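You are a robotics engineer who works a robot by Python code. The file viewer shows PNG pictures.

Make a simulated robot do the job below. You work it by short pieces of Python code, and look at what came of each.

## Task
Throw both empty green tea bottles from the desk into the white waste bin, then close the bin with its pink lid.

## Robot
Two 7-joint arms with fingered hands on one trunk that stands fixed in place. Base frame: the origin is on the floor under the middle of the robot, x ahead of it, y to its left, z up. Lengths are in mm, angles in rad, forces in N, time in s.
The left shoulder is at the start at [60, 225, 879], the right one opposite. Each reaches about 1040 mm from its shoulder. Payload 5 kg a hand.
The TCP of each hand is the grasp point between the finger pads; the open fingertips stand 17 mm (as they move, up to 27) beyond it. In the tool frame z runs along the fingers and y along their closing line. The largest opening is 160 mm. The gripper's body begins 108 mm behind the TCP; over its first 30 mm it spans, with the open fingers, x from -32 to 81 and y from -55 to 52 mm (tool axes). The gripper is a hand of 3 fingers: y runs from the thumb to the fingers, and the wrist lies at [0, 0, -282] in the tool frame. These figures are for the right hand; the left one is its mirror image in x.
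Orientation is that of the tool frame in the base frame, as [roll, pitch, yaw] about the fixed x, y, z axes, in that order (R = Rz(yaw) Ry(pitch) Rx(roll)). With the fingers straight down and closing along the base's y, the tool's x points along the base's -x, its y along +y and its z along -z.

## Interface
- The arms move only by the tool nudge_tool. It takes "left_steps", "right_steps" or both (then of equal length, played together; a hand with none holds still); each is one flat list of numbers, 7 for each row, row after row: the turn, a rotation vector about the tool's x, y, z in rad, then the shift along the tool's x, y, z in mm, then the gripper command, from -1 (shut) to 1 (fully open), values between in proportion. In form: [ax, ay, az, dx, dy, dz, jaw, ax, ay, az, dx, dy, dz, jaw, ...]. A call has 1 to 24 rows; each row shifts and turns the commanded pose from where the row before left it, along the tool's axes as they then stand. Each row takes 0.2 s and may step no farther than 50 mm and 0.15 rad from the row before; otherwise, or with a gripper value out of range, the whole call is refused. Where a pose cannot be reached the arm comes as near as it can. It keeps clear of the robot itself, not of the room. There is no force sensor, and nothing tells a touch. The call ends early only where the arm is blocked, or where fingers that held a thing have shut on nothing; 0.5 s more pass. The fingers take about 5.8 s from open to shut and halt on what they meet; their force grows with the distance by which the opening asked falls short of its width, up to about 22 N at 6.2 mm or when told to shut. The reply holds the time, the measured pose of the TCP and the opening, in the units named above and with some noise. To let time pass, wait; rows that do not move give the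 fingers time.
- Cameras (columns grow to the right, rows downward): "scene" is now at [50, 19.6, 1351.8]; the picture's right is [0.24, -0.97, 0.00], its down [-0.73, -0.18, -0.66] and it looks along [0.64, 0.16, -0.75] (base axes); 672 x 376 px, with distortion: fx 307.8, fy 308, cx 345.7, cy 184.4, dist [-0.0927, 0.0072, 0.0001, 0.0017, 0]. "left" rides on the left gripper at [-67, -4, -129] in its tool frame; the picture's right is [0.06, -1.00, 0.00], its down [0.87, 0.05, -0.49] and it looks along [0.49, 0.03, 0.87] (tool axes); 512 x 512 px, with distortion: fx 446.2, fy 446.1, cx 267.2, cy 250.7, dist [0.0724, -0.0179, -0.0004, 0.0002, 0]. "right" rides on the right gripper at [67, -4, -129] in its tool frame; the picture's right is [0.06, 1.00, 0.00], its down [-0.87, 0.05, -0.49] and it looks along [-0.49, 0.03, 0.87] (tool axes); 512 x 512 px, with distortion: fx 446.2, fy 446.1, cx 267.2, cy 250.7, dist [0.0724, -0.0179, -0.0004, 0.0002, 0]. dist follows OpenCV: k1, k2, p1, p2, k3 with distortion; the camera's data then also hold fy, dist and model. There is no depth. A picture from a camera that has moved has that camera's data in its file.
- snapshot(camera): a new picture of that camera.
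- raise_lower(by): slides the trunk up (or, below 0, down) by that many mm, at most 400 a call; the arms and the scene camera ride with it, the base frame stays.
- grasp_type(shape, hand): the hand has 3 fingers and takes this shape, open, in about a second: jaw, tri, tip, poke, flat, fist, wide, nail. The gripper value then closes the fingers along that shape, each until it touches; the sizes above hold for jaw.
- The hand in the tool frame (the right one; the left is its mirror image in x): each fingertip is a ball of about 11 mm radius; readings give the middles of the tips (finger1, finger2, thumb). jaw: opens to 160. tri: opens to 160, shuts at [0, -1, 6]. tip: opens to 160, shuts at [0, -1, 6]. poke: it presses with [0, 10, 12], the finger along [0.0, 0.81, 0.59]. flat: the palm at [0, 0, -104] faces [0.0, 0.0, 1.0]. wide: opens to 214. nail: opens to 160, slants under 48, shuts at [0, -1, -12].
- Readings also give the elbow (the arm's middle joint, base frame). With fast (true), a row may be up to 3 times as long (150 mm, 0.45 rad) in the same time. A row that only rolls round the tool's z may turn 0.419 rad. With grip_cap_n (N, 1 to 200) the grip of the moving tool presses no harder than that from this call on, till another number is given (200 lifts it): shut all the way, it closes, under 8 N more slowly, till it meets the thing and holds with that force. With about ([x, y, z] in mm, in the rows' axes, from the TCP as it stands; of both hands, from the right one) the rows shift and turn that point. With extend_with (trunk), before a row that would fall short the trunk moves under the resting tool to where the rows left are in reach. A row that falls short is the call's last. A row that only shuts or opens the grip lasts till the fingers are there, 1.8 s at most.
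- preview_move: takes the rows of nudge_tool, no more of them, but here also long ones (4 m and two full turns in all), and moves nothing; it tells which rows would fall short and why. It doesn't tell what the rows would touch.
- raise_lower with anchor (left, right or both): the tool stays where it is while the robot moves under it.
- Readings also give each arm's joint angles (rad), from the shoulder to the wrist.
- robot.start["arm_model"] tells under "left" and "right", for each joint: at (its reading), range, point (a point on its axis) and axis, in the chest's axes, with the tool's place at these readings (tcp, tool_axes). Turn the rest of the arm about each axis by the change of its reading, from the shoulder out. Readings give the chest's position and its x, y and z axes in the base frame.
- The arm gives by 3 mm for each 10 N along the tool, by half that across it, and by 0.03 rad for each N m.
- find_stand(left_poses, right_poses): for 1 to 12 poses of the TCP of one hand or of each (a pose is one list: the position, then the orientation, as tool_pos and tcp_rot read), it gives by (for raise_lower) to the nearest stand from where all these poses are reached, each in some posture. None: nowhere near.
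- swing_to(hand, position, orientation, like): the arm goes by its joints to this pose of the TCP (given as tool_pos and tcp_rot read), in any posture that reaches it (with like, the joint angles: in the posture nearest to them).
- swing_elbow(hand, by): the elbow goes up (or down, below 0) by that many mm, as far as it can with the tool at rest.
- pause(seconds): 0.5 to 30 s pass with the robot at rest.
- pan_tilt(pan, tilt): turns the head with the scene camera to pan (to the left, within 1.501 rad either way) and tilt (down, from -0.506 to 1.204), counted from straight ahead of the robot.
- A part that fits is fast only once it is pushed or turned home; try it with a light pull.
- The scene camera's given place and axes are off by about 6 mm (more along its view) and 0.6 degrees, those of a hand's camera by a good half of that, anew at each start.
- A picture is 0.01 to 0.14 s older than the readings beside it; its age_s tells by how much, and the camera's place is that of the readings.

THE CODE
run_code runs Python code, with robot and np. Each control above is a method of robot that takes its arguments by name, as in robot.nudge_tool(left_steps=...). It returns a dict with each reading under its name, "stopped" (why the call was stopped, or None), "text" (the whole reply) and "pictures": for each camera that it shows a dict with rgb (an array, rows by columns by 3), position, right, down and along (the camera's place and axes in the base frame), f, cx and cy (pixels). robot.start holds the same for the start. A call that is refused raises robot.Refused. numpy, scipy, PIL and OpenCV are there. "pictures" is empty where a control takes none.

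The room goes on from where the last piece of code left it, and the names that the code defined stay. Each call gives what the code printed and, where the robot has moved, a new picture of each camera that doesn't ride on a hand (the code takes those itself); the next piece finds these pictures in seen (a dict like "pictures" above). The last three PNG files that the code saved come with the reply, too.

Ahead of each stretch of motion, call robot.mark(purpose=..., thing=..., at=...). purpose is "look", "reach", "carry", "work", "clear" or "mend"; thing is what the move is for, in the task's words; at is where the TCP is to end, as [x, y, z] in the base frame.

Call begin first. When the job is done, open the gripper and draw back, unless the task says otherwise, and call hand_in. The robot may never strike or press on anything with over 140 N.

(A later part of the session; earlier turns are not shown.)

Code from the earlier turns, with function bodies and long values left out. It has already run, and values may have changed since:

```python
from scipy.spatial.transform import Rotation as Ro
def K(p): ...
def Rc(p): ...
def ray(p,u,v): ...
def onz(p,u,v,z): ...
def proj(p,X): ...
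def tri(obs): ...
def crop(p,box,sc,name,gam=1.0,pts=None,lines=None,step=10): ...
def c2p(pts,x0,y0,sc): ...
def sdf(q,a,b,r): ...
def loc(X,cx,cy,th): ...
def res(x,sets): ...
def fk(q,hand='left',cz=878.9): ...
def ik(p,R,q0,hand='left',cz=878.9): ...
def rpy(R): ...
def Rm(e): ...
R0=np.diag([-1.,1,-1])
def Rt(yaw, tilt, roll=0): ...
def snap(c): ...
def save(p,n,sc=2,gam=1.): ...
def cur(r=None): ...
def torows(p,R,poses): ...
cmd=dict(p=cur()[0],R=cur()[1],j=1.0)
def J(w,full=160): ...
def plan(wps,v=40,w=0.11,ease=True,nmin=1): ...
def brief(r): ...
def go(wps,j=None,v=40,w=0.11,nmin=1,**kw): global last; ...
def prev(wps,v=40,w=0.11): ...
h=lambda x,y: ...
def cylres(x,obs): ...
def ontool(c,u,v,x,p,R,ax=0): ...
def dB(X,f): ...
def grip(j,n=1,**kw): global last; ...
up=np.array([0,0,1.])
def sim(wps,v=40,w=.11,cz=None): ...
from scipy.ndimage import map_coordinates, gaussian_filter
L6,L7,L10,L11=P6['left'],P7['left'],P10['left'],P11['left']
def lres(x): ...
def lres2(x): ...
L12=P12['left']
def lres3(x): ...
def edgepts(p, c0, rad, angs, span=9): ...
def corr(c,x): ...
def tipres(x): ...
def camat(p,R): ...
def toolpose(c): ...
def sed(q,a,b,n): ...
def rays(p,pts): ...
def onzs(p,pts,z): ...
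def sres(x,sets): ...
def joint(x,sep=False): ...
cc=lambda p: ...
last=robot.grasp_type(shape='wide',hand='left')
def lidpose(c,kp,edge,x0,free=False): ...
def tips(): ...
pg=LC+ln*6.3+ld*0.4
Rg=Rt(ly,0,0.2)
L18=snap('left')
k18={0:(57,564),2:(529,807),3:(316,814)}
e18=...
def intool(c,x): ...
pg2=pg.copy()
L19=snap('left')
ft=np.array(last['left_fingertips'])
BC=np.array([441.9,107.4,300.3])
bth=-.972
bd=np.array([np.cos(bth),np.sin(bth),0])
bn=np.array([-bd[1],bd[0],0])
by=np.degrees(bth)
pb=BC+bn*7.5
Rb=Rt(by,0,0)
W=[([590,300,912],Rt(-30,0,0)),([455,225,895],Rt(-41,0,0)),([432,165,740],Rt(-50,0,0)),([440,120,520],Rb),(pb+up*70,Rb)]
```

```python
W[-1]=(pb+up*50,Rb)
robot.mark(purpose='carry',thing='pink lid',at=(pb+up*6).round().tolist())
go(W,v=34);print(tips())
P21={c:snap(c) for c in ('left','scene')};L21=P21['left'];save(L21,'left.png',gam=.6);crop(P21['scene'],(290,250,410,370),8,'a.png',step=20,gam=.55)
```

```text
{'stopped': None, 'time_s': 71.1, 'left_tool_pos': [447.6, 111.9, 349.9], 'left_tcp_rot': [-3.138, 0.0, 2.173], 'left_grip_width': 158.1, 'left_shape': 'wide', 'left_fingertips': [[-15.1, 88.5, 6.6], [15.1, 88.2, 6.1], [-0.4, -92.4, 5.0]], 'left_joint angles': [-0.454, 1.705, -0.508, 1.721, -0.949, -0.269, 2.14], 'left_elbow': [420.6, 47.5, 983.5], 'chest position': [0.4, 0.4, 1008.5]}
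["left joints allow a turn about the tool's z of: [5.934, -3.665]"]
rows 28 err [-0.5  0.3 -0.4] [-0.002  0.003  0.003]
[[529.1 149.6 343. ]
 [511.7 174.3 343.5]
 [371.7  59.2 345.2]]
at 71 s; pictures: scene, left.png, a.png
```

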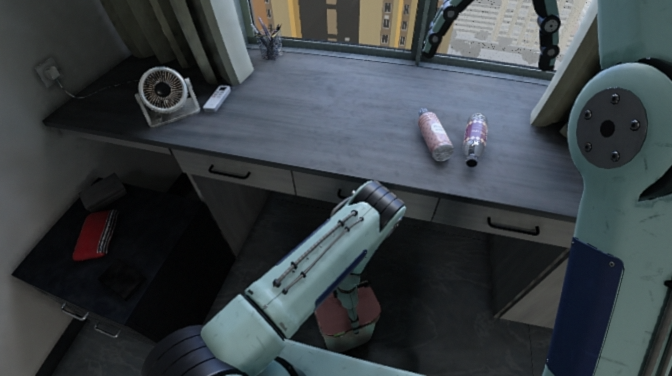

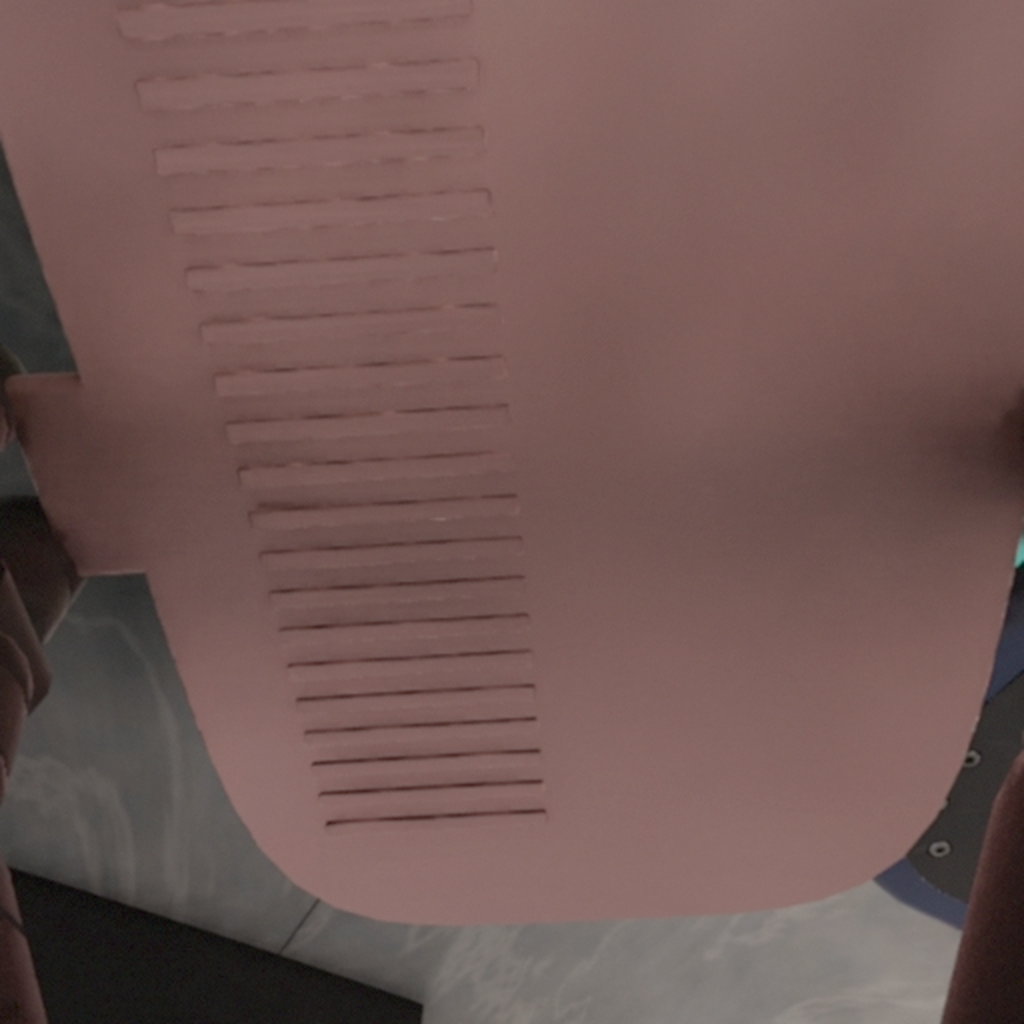

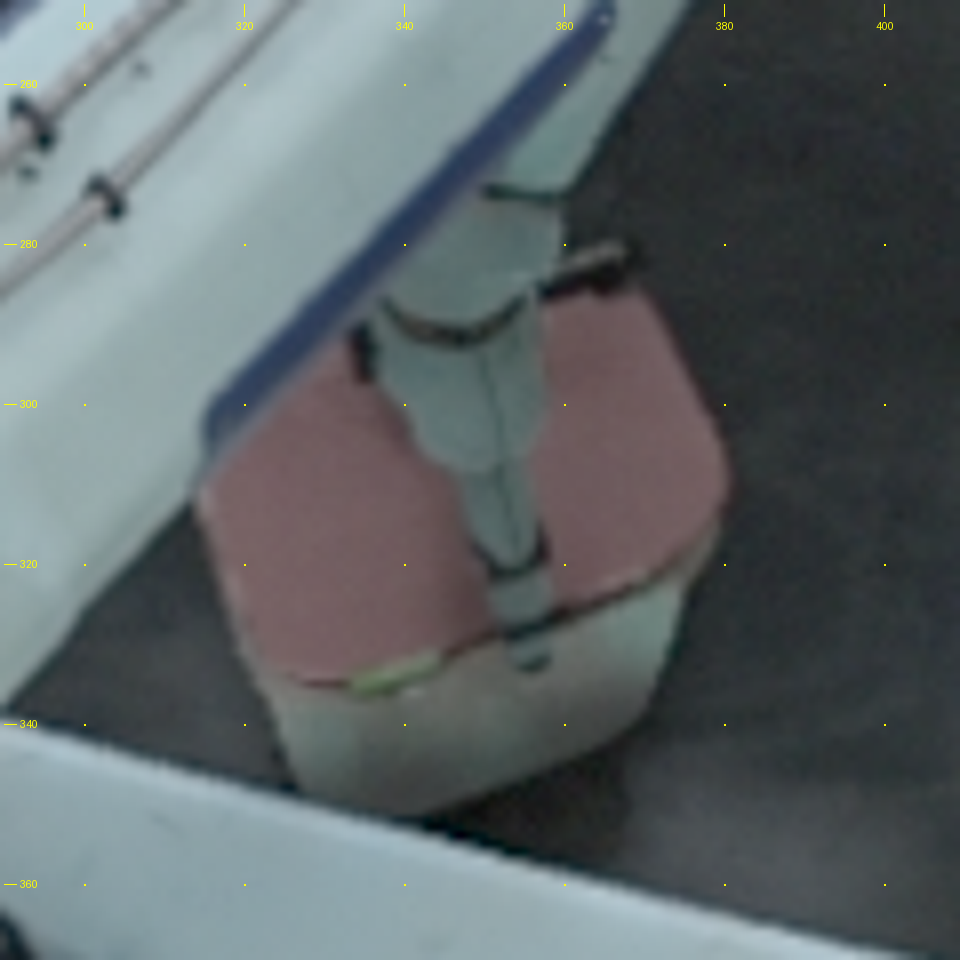

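```python
def refine(c,pts,span=5):
    im=gaussian_filter(c['rgb'].astype(float),(.6,.6,0));m=im[...,0]-.5*im[...,1];out=[]
    for x,y in pts:
        u,v=h(x,y);best=None
        gy,gx=np.gradient(gaussian_filter(m,2));n=np.array([map_coordinates(gx,[[v],[u]],order=1,mode='nearest')[0],map_coordinates(gy,[[v],[u]],order=1,mode='nearest')[0]]);n/=np.linalg.norm(n)
        s=np.arange(-span,span,.1);val=map_coordinates(m,[v+s*n[1],u+s*n[0]],order=3,mode='nearest');i=gaussian_filter(np.gradient(val),5).argmax()
        out.append(((u+s[i]*n[0]+.5)*2,(v+s[i]*n[1]+.5)*2))
    return out
e19=refine(L19,[(14,195),(45,283),(70,355),(152,585),(190,690),(225,778),(260,835),(293,872),(340,898),(390,911),(450,915),(560,912),(680,908),(790,898),(850,880),(900,850),(935,808),(958,762),(985,675),(1012,570)])
e21=refine(L21,[(20,195),(47,283),(70,355),(152,590),(187,690),(222,780),(255,840),(290,880),(340,907),(390,921),(450,924),(560,922),(680,916),(790,906),(850,890),(900,860),(935,822),(965,755),(987,685),(1012,580)])
def lid_in_tool(c,kp,ed,free):
    c2=camat(np.zeros(3),R0);c2['rgb']=c['rgb'];return lidpose(c2,kp,ed,[0,-7,-2,0],free)
for nm,c,kp,ed in [('desk',L19,{0:(78,573),2:(546,814),3:(327,821)},e19),('now',L21,{0:(78,574),2:(547,820),3:(327,829)},e21)]:
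    for fr_ in(False,True):
        x,e=lid_in_tool(c,kp,ed,fr_);print(nm,x.round(4),e)
s1=[(L7,(842,679)),(L11,(957,732)),(L12,(880,768))];s3=[(L7,(832,761)),(L11,(922,809)),(L12,(869,862))]
for s,t in ((s1,(970,759)),(s3,(939,849))):
    Xp,e=tri([(cc(c),*h(*q)) for c,q in s]);d=onz(cc(L21),*h(*t),Xp[2])-Xp;print(Xp,e,'diff d,n',round(d@bd,1),round(d@bn,1))
for q11,q21 in [((297,843),(280,954)),((431,882),(423,1004))]:
    d=onz(cc(L21),*h(*q21),0)-onz(cc(L11),*h(*q11),0);print('floor',round(d@bd,1),round(d@bn,1))
print(toolpose(L21)[0],cmd['p'],Ro.from_matrix(toolpose(L21)[1]@cmd['R'].T).as_rotvec())
```

```text
desk [-1.2614 -9.5001 -0.9193 -0.008 ] 0.54
desk [ 0.0355 -8.0187 -2.7535  0.011  -0.0088  0.0252] 0.38
now [ -2.9345 -10.038    0.2252  -0.02  ] 0.84
now [ 0.1051 -8.1276 -3.1142  0.0125 -0.0037  0.0495] 0.41
[243.5 171.2 260.7] [1.1, 0.8, 0.4] diff d,n -0.6 0.4
[222.4 208.3 260.9] [1.2, 0.9, 0.3] diff d,n -0.7 1.0
floor 1.3 5.4
floor 0.6 2.1
[447.47183215 112.62777646 349.84097582] [448.09510996 111.62736473 350.3       ] [-0.00147766  0.00264698  0.00109202]
at 71 s; pictures: none, as the robot has not moved
```

```python
pb=BC+bn*8.3+bd*0.3;Rb=Rt(by,1.5,0)
go([(pb+up*22,Rb),(pb+up*10,Rb)],v=8);print(tips())
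P22={c:snap(c) for c in ('left','scene')};L22=P22['left'];save(L22,'left.png',gam=.6);crop(P22['scene'],(290,250,410,370),8,'a.png',step=20,gam=.55)
print(toolpose(L22)[0],cmd['p'])
```

```text
{'stopped': None, 'time_s': 73.0, 'left_tool_pos': [448.5, 111.9, 309.3], 'left_tcp_rot': [3.137, 0.027, 2.17], 'left_grip_width': 158.1, 'left_shape': 'wide', 'left_fingertips': [[-15.1, 88.5, 6.6], [15.1, 88.2, 6.1], [-0.4, -92.4, 5.0]], 'left_joint angles': [-0.435, 1.805, -0.529, 1.627, -0.873, -0.314, 2.119], 'left_elbow': [416.8, 48.4, 937.6], 'chest position': [0.4, 0.2, 1008.6]}
["left joints allow a turn about the tool's z of: [5.76, -3.665]"]
rows 7 err [-0.4  0.1 -1. ] [ 0.002 -0.004  0.001]
[[530.2 149.2 303.5]
 [512.9 174.  303.2]
 [372.5  59.4 303.9]]
[449.38325604 111.39732498 311.04277308] [448.92501628 111.83047923 310.3       ]
at 73 s; pictures: scene, left.png, a.png
```

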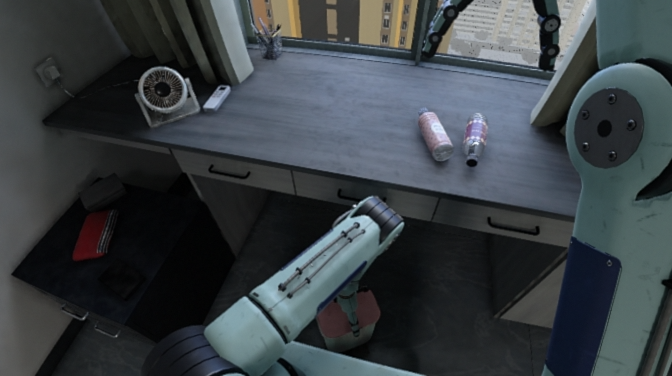

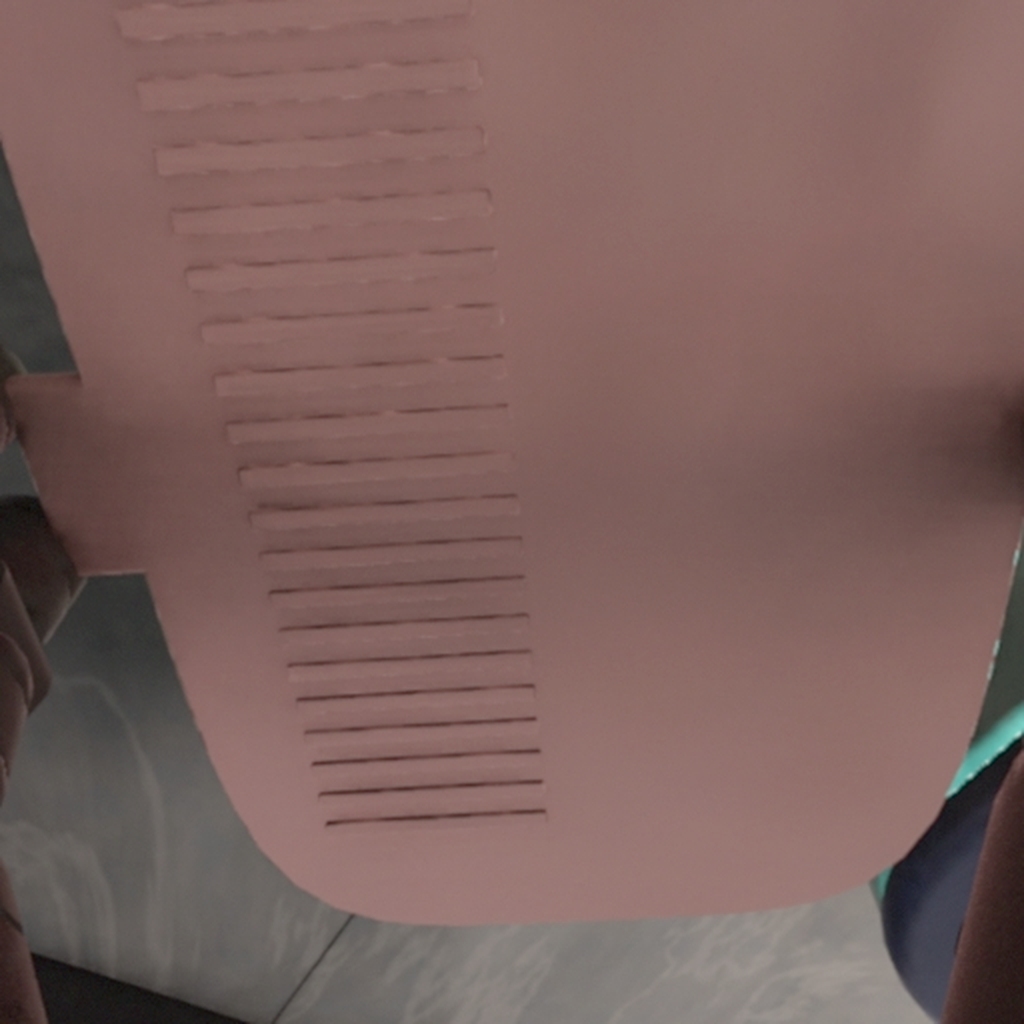

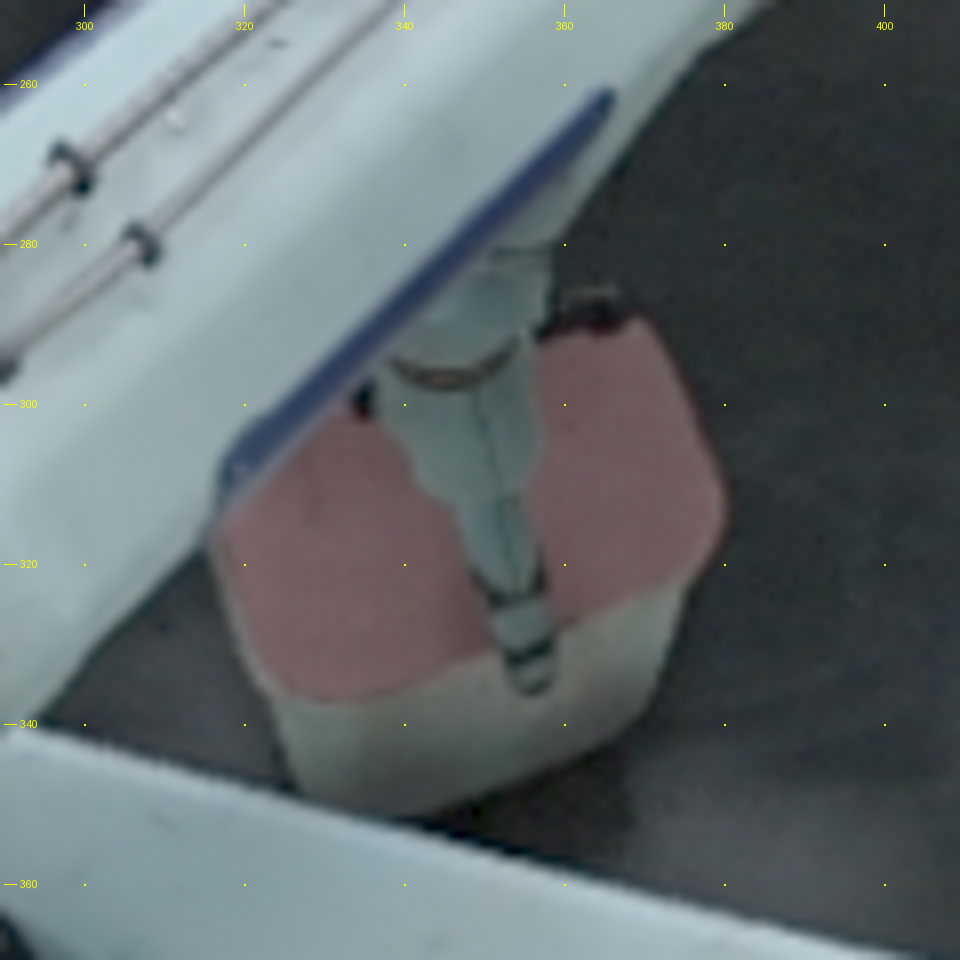

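```python
go([(pb+up*4.5,Rb)],v=3);print(tips())
P23={c:snap(c) for c in ('left','scene')};L23=P23['left'];save(L23,'left.png',gam=.6)
print(toolpose(L23)[0],cmd['p'])
for c in (L22,L23):
    ed=refine(c,e21);print(np.round(np.array(ed)-e21,1).tolist())
```

```text
{'stopped': None, 'time_s': 73.9, 'left_tool_pos': [449.8, 111.5, 307.5], 'left_tcp_rot': [-3.14, 0.026, 2.169], 'left_grip_width': 158.0, 'left_shape': 'wide', 'left_fingertips': [[-15.1, 88.5, 6.6], [15.1, 88.2, 6.1], [-0.1, -92.6, 4.6]], 'left_joint angles': [-0.417, 1.805, -0.522, 1.613, -0.894, -0.3, 2.119], 'left_elbow': [418.1, 50.4, 938.5], 'chest position': [0.1, 0.0, 1008.8]}
["left joints allow a turn about the tool's z of: [5.76, -4.014]"]
rows 3 err [ 0.9 -0.3  2.7] [-0.001  0.001 -0.001]
[[531.5 148.7 301.2]
 [514.3 173.5 300.9]
 [373.4  59.2 303.1]]
[449.10930538 110.68260472 306.2188742 ] [448.92501628 111.83047923 304.8       ]
[[-0.0, 0.0], [-0.0, 0.0], [0.4, -0.1], [-0.2, 0.1], [-1.3, 0.4], [-0.4, 0.2], [-0.2, 0.1], [-0.1, 0.1], [-0.1, 0.2], [0.0, 0.0], [-0.0, 0.6], [-0.0, -0.6], [-0.0, -0.6], [-0.6, -2.3], [-0.4, -0.9], [0.1, 0.2], [0.5, 0.4], [-0.4, -0.2], [-0.4, -0.1], [0.0, 0.0]]
[[1.2, -0.7], [3.1, -0.8], [1.0, -0.3], [0.6, -0.2], [0.6, -0.2], [0.6, -0.2], [-5.6, 3.1], [-2.7, 3.5], [-0.1, 0.2], [-0.1, 0.8], [-0.1, 1.0], [-0.0, 1.8], [0.0, 3.2], [0.5, 3.2], [1.3, 3.3], [2.9, 4.6], [4.7, 3.3], [4.6, 2.1], [4.5, 1.2], [6.3, 0.8]]
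at 74 s; pictures: scene, left.png
```

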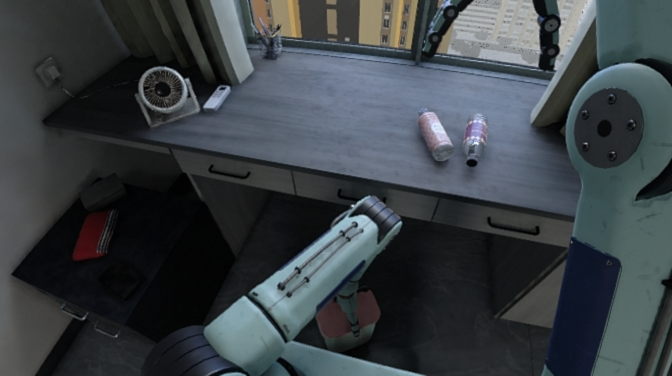

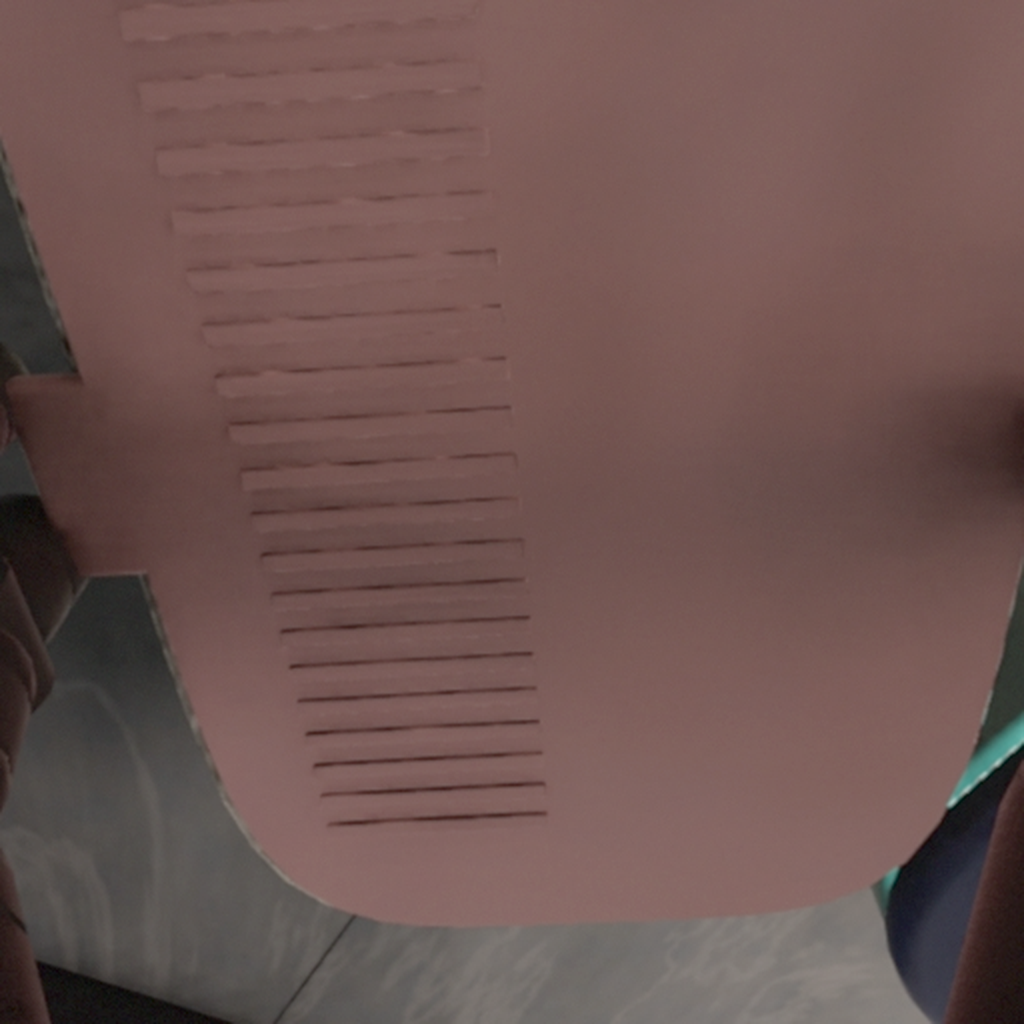

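```python
robot.mark(purpose='clear',thing='pink lid',at=(BC+up*60).round().tolist())
grip(J(180,214))
L24=snap('left');save(L24,'a.png',gam=.6)
go([(pb+up*30,Rb),(BC+bn*1+up*60,Rt(by,0,0))],v=15)
P25={c:snap(c) for c in ('left','scene')};L25=P25['left'];save(L25,'left.png',gam=.6);crop(P25['scene'],(290,250,410,370),8,'b.png',step=20,gam=.55)
```

```text
{'stopped': None, 'time_s': 75.4, 'left_tool_pos': [449.3, 112.0, 305.5], 'left_tcp_rot': [-3.141, 0.026, 2.169], 'left_grip_width': 182.1, 'left_shape': 'wide', 'left_fingertips': [[-15.0, 100.3, -0.1], [14.9, 99.9, -0.1], [-0.3, -102.9, -1.9]], 'left_joint angles': [-0.421, 1.812, -0.524, 1.609, -0.885, -0.304, 2.119], 'left_elbow': [417.9, 51.1, 937.8], 'chest position': [0.3, 0.1, 1008.7]}
["left joints allow a turn about the tool's z of: [5.76, -4.014]"]
{'stopped': None, 'time_s': 76.9, 'left_tool_pos': [442.5, 107.8, 358.9], 'left_tcp_rot': [-3.14, 0.001, 2.171], 'left_grip_width': 182.2, 'left_shape': 'wide', 'left_fingertips': [[-15.0, 100.9, -0.1], [14.9, 99.9, -0.1], [-0.1, -102.6, -2.1]], 'left_joint angles': [-0.497, 1.696, -0.525, 1.759, -0.925, -0.305, 2.164], 'left_elbow': [416.7, 34.5, 986.8], 'chest position': [-0.5, -1.0, 1009.2]}
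["left joints allow a turn about the tool's z of: [5.934, -3.491]"]
rows 5 err [-0.2 -0.2 -1.4] [-0.002  0.001  0.001]
at 77 s; pictures: scene, a.png, left.png, b.png
```

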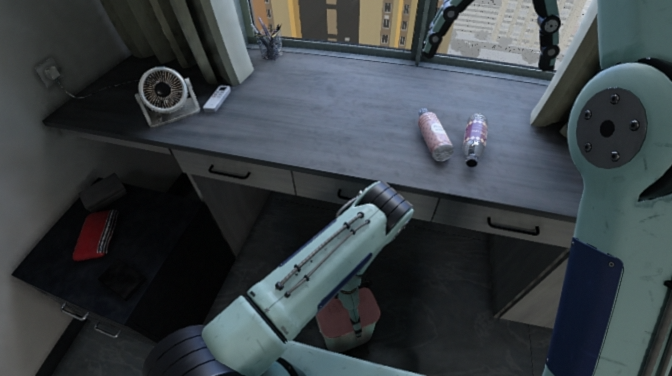

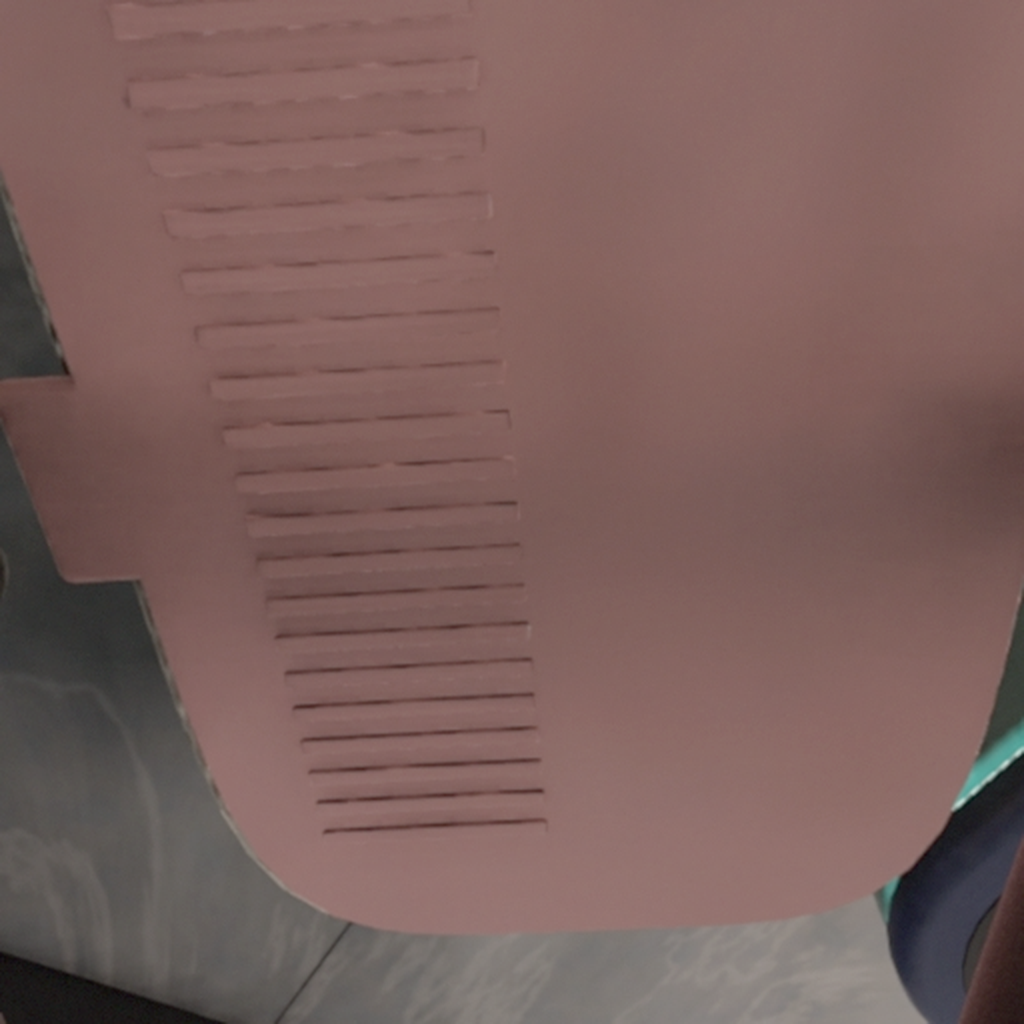

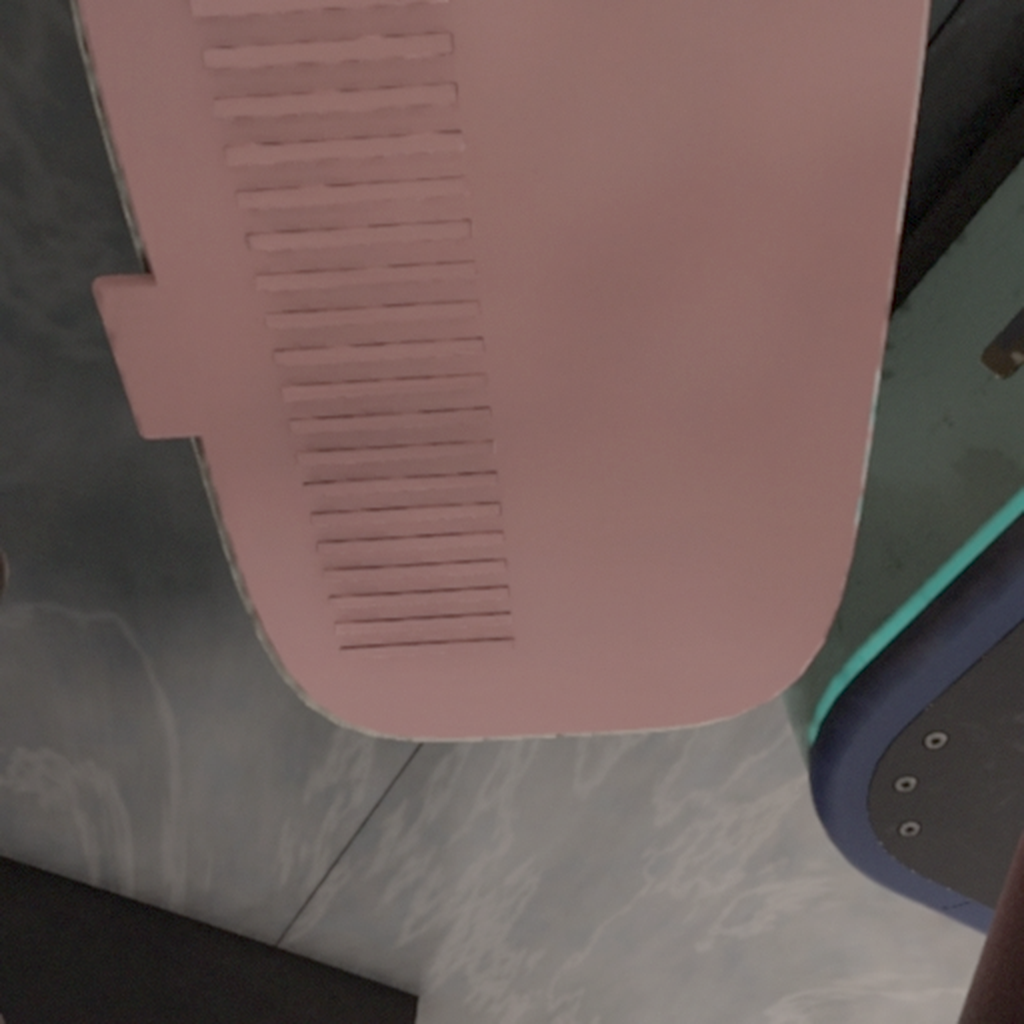

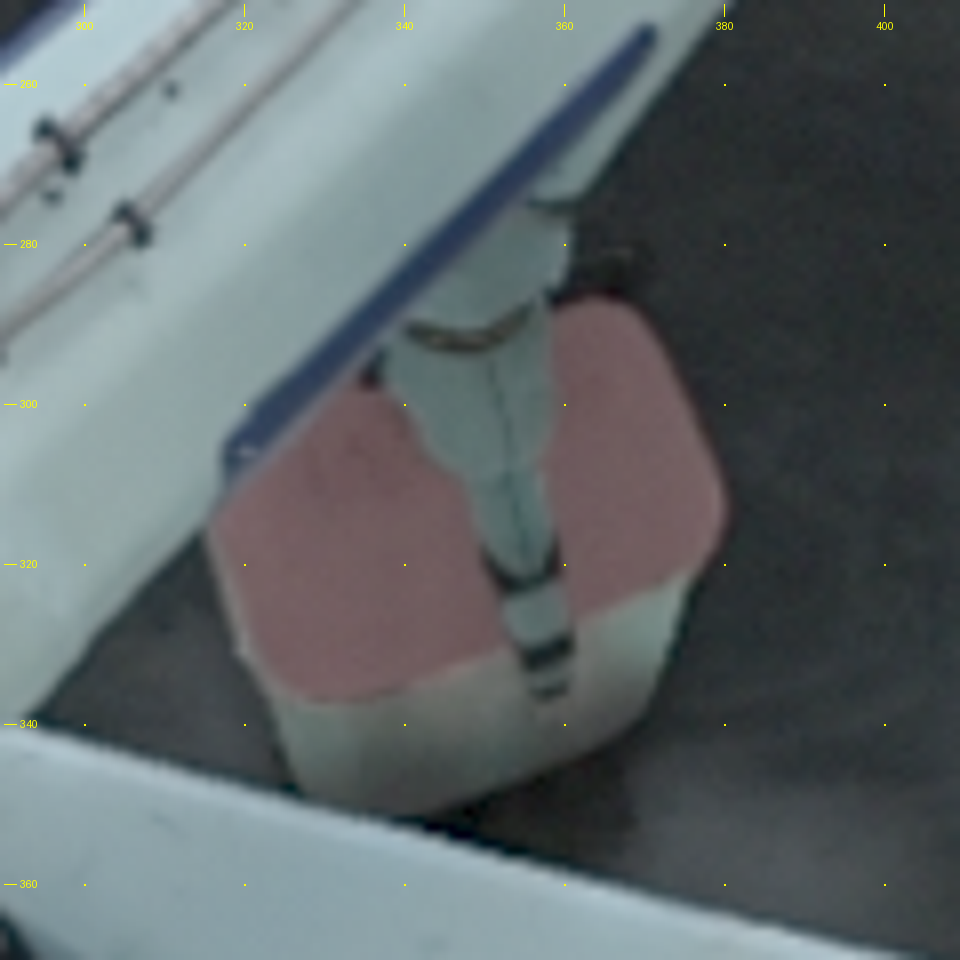

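```python
e25=[(80,3),(108,130),(147,262),(203,445),(228,540),(260,628),(290,680),(335,720),(400,737),(500,736),(600,732),(700,722),(760,705),(805,670),(835,610),(858,510),(877,380),(900,230),(927,3)]
for fr_ in(False,True): print(lidpose(L25,{0:(141,438),1:(93,288),2:(514,645),3:(341,654)},e25,[442,107,305,-.97],fr_))
x,e=lidpose(L25,{0:(141,438),1:(93,288),2:(514,645),3:(341,654)},e25,[442,107,305,-.97])
if abs(x[2]-305)<3:
    Rp=Rt(by,0,0.3);pp=BC+bn*1
    robot.mark(purpose='work',thing='pink lid',at=(pp+up*15.5).round().tolist())
    go([(pp+up*36,Rp)],j=J(120,214),v=4,nmin=8)
    if last['left_grip_width']<132:
        go([(pp+up*15.5,Rp)],v=4);print(tips())
        L26=snap('left');save(L26,'left.png',gam=.6)
```

```text
(array([441.82903072, 105.92132156, 305.79044253,  -0.97135414]), np.float64(0.36))
(array([441.73713551, 105.49046841, 305.69695019,  -0.97106306,   0.00801172,   0.00335988]), np.float64(0.33))
{'stopped': None, 'time_s': 79.0, 'left_tool_pos': [443.6, 107.3, 334.8], 'left_tcp_rot': [3.139, 0.006, 2.169], 'left_grip_width': 118.5, 'left_shape': 'wide', 'left_fingertips': [[-14.5, 66.2, 6.9], [15.3, 67.2, 7.0], [0.4, -68.4, 5.3]], 'left_joint angles': [-0.478, 1.754, -0.524, 1.695, -0.899, -0.297, 2.149], 'left_elbow': [413.7, 37.0, 964.8], 'chest position': [-0.5, -1.0, 1009.2]}
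["left joints allow a turn about the tool's z of: [5.76, -3.665]"]
rows 8 err [ 0.9 -0.7 -1.5] [-0.006 -0.001 -0.001]
{'stopped': None, 'time_s': 80.8, 'left_tool_pos': [444.3, 106.9, 321.7], 'left_tcp_rot': [3.126, 0.001, 2.171], 'left_grip_width': 119.1, 'left_shape': 'wide', 'left_fingertips': [[-14.1, 70.9, 6.3], [14.6, 71.1, 5.2], [-0.3, -72.8, 5.1]], 'left_joint angles': [-0.473, 1.789, -0.524, 1.655, -0.881, -0.283, 2.136], 'left_elbow': [410.8, 31.4, 950.0], 'chest position': [0.5, 0.7, 1008.9]}
["left joints allow a turn about the tool's z of: [5.76, -3.665]"]
rows 7 err [ 1.6 -1.1  5.9] [ 0.005 -0.009  0.001]
[[510.8 135.4 316.5]
 [494.8 159.1 317.6]
 [384.5  65.6 315.5]]
at 81 s; pictures: scene, left.png
```

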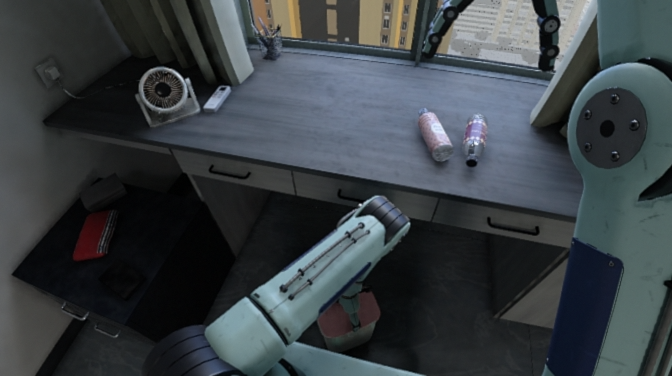

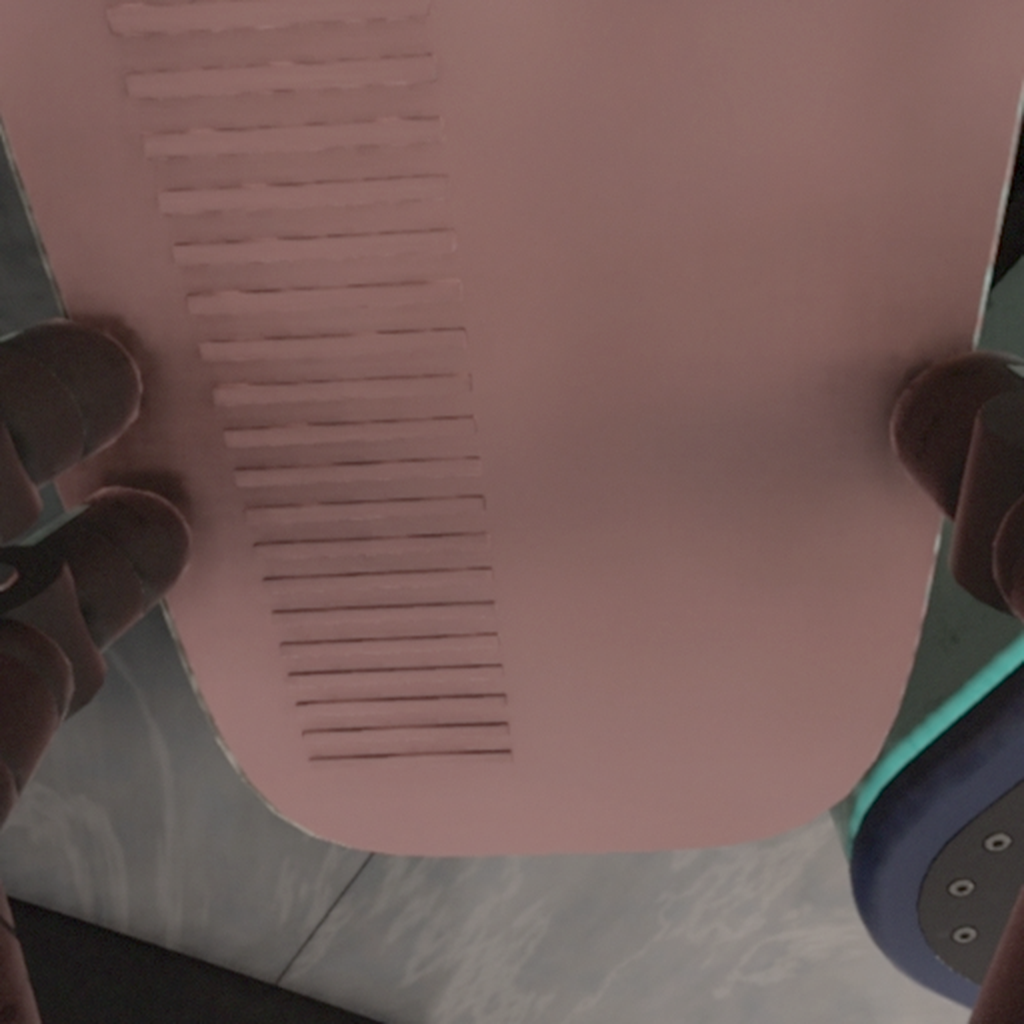

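```python
robot.mark(purpose='clear',thing='pink lid',at=[447,122,540])
po=plan([(pp+up*50,Rp),([447,122,540],Rt(-53,18,0))],v=30)
last=robot.nudge_tool(left_steps=torows(cmd['p'],cmd['R'],[(a,b,cmd['j'] if i<2 else 1.0) for i,(a,b) in enumerate(po)]));cmd.update(p=po[-1][0],R=po[-1][1],j=1.0);brief(last)
P27={c:snap(c) for c in ('left','scene','right')};save(P27['left'],'left.png',gam=.6);save(P27['scene'],'scene.png',gam=.7);save(P27['right'],'right.png')
```

```text
{'stopped': None, 'time_s': 83.1, 'left_tool_pos': [446.2, 123.6, 540.8], 'left_tcp_rot': [3.139, 0.318, 2.215], 'left_grip_width': 214.2, 'left_shape': 'wide', 'left_fingertips': [[-14.4, 118.7, -10.8], [15.2, 117.2, -11.7], [0.2, -118.6, -14.8]], 'left_joint angles': [-0.585, 1.333, -0.703, 2.274, -0.595, -0.862, 1.984], 'left_elbow': [403.1, 63.2, 1139.7], 'chest position': [0.1, -0.0, 1009.3]}
["left joints allow a turn about the tool's z of: [5.934, -3.665]"]
at 83 s; pictures: scene, left.png, scene.png, right.png
```

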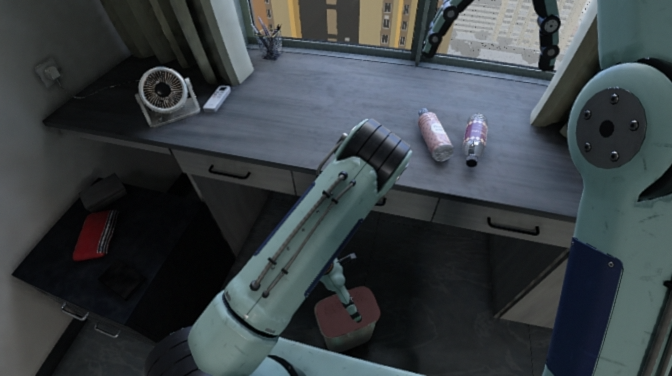

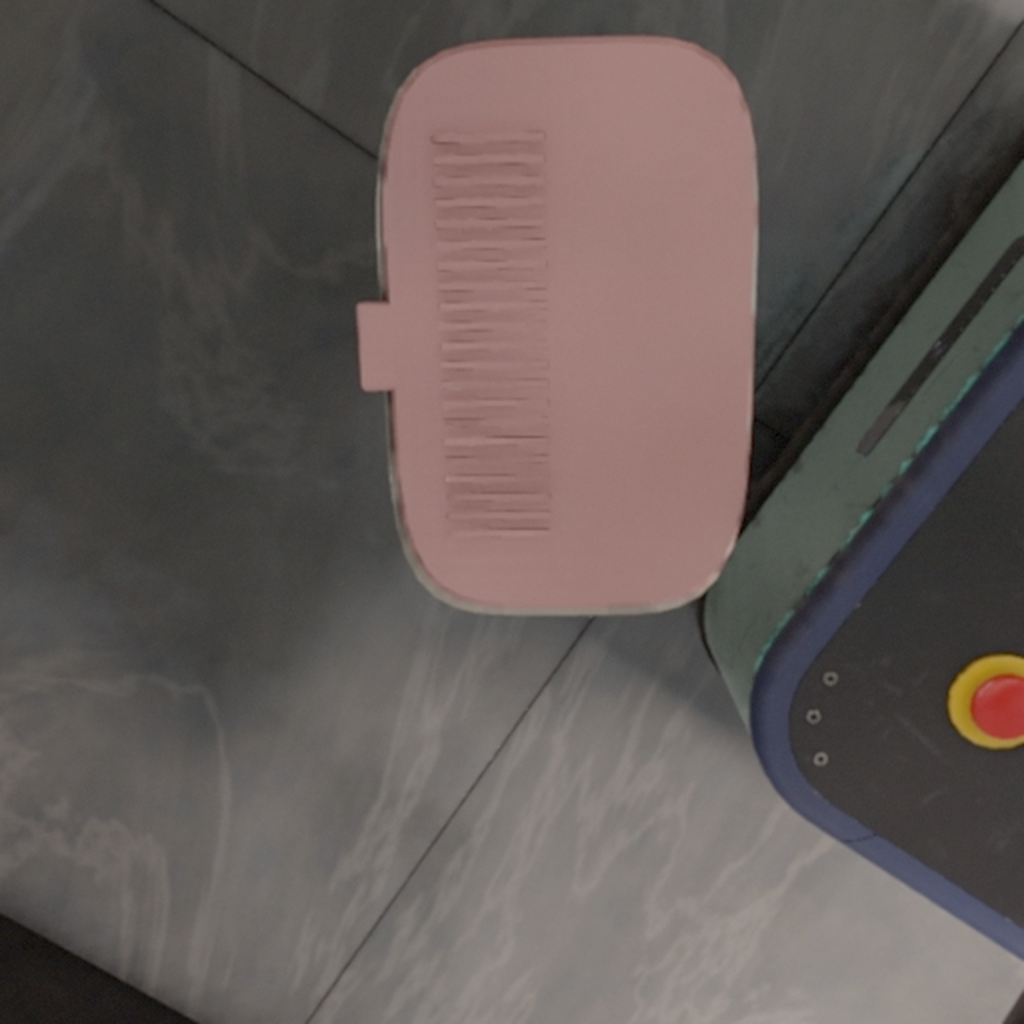

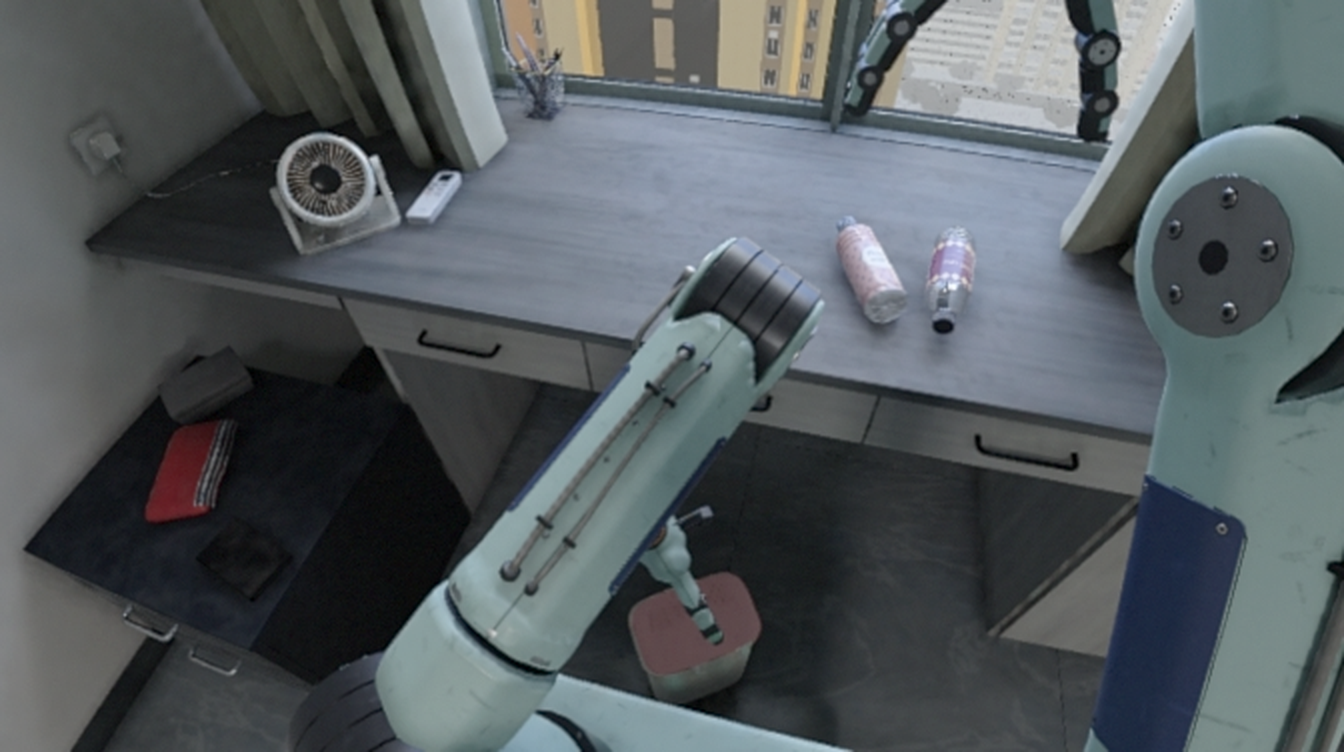

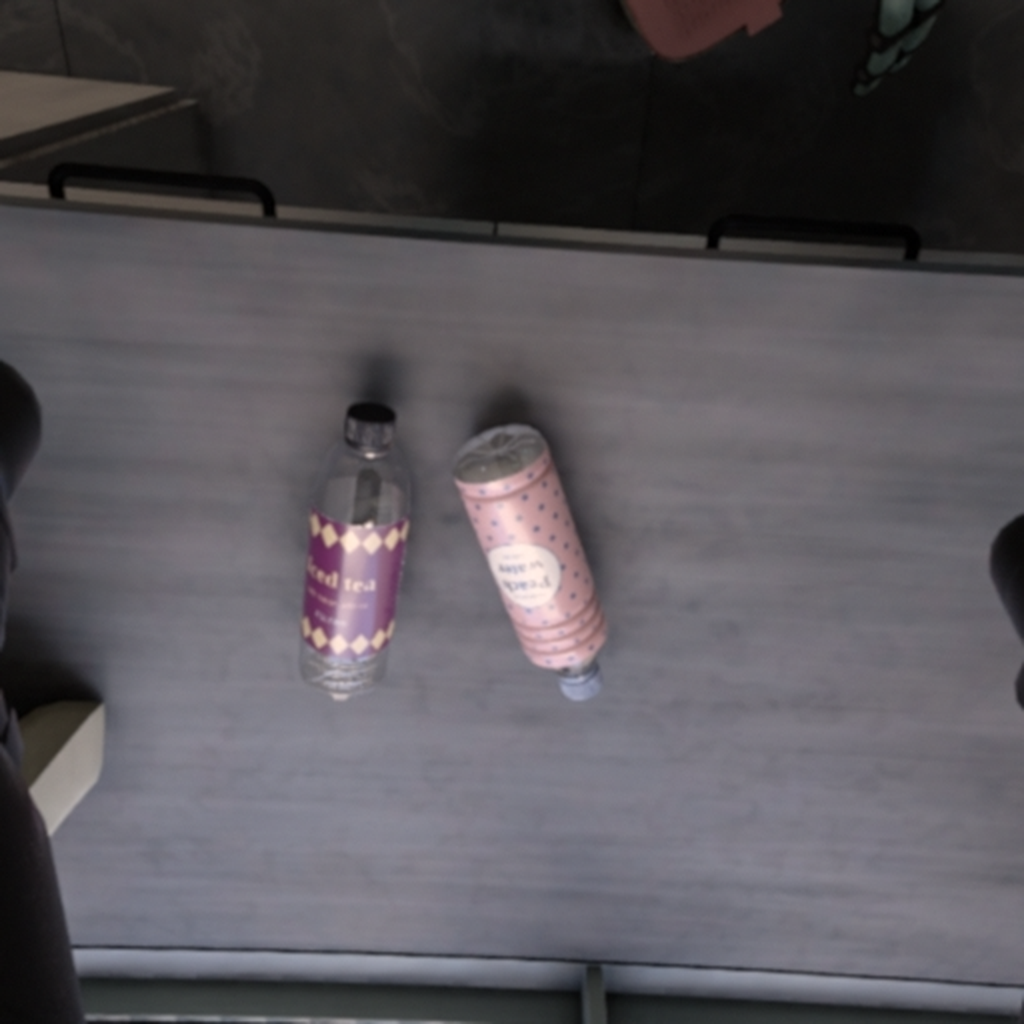

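Request:
hand_in()

```text
Handed in.
```

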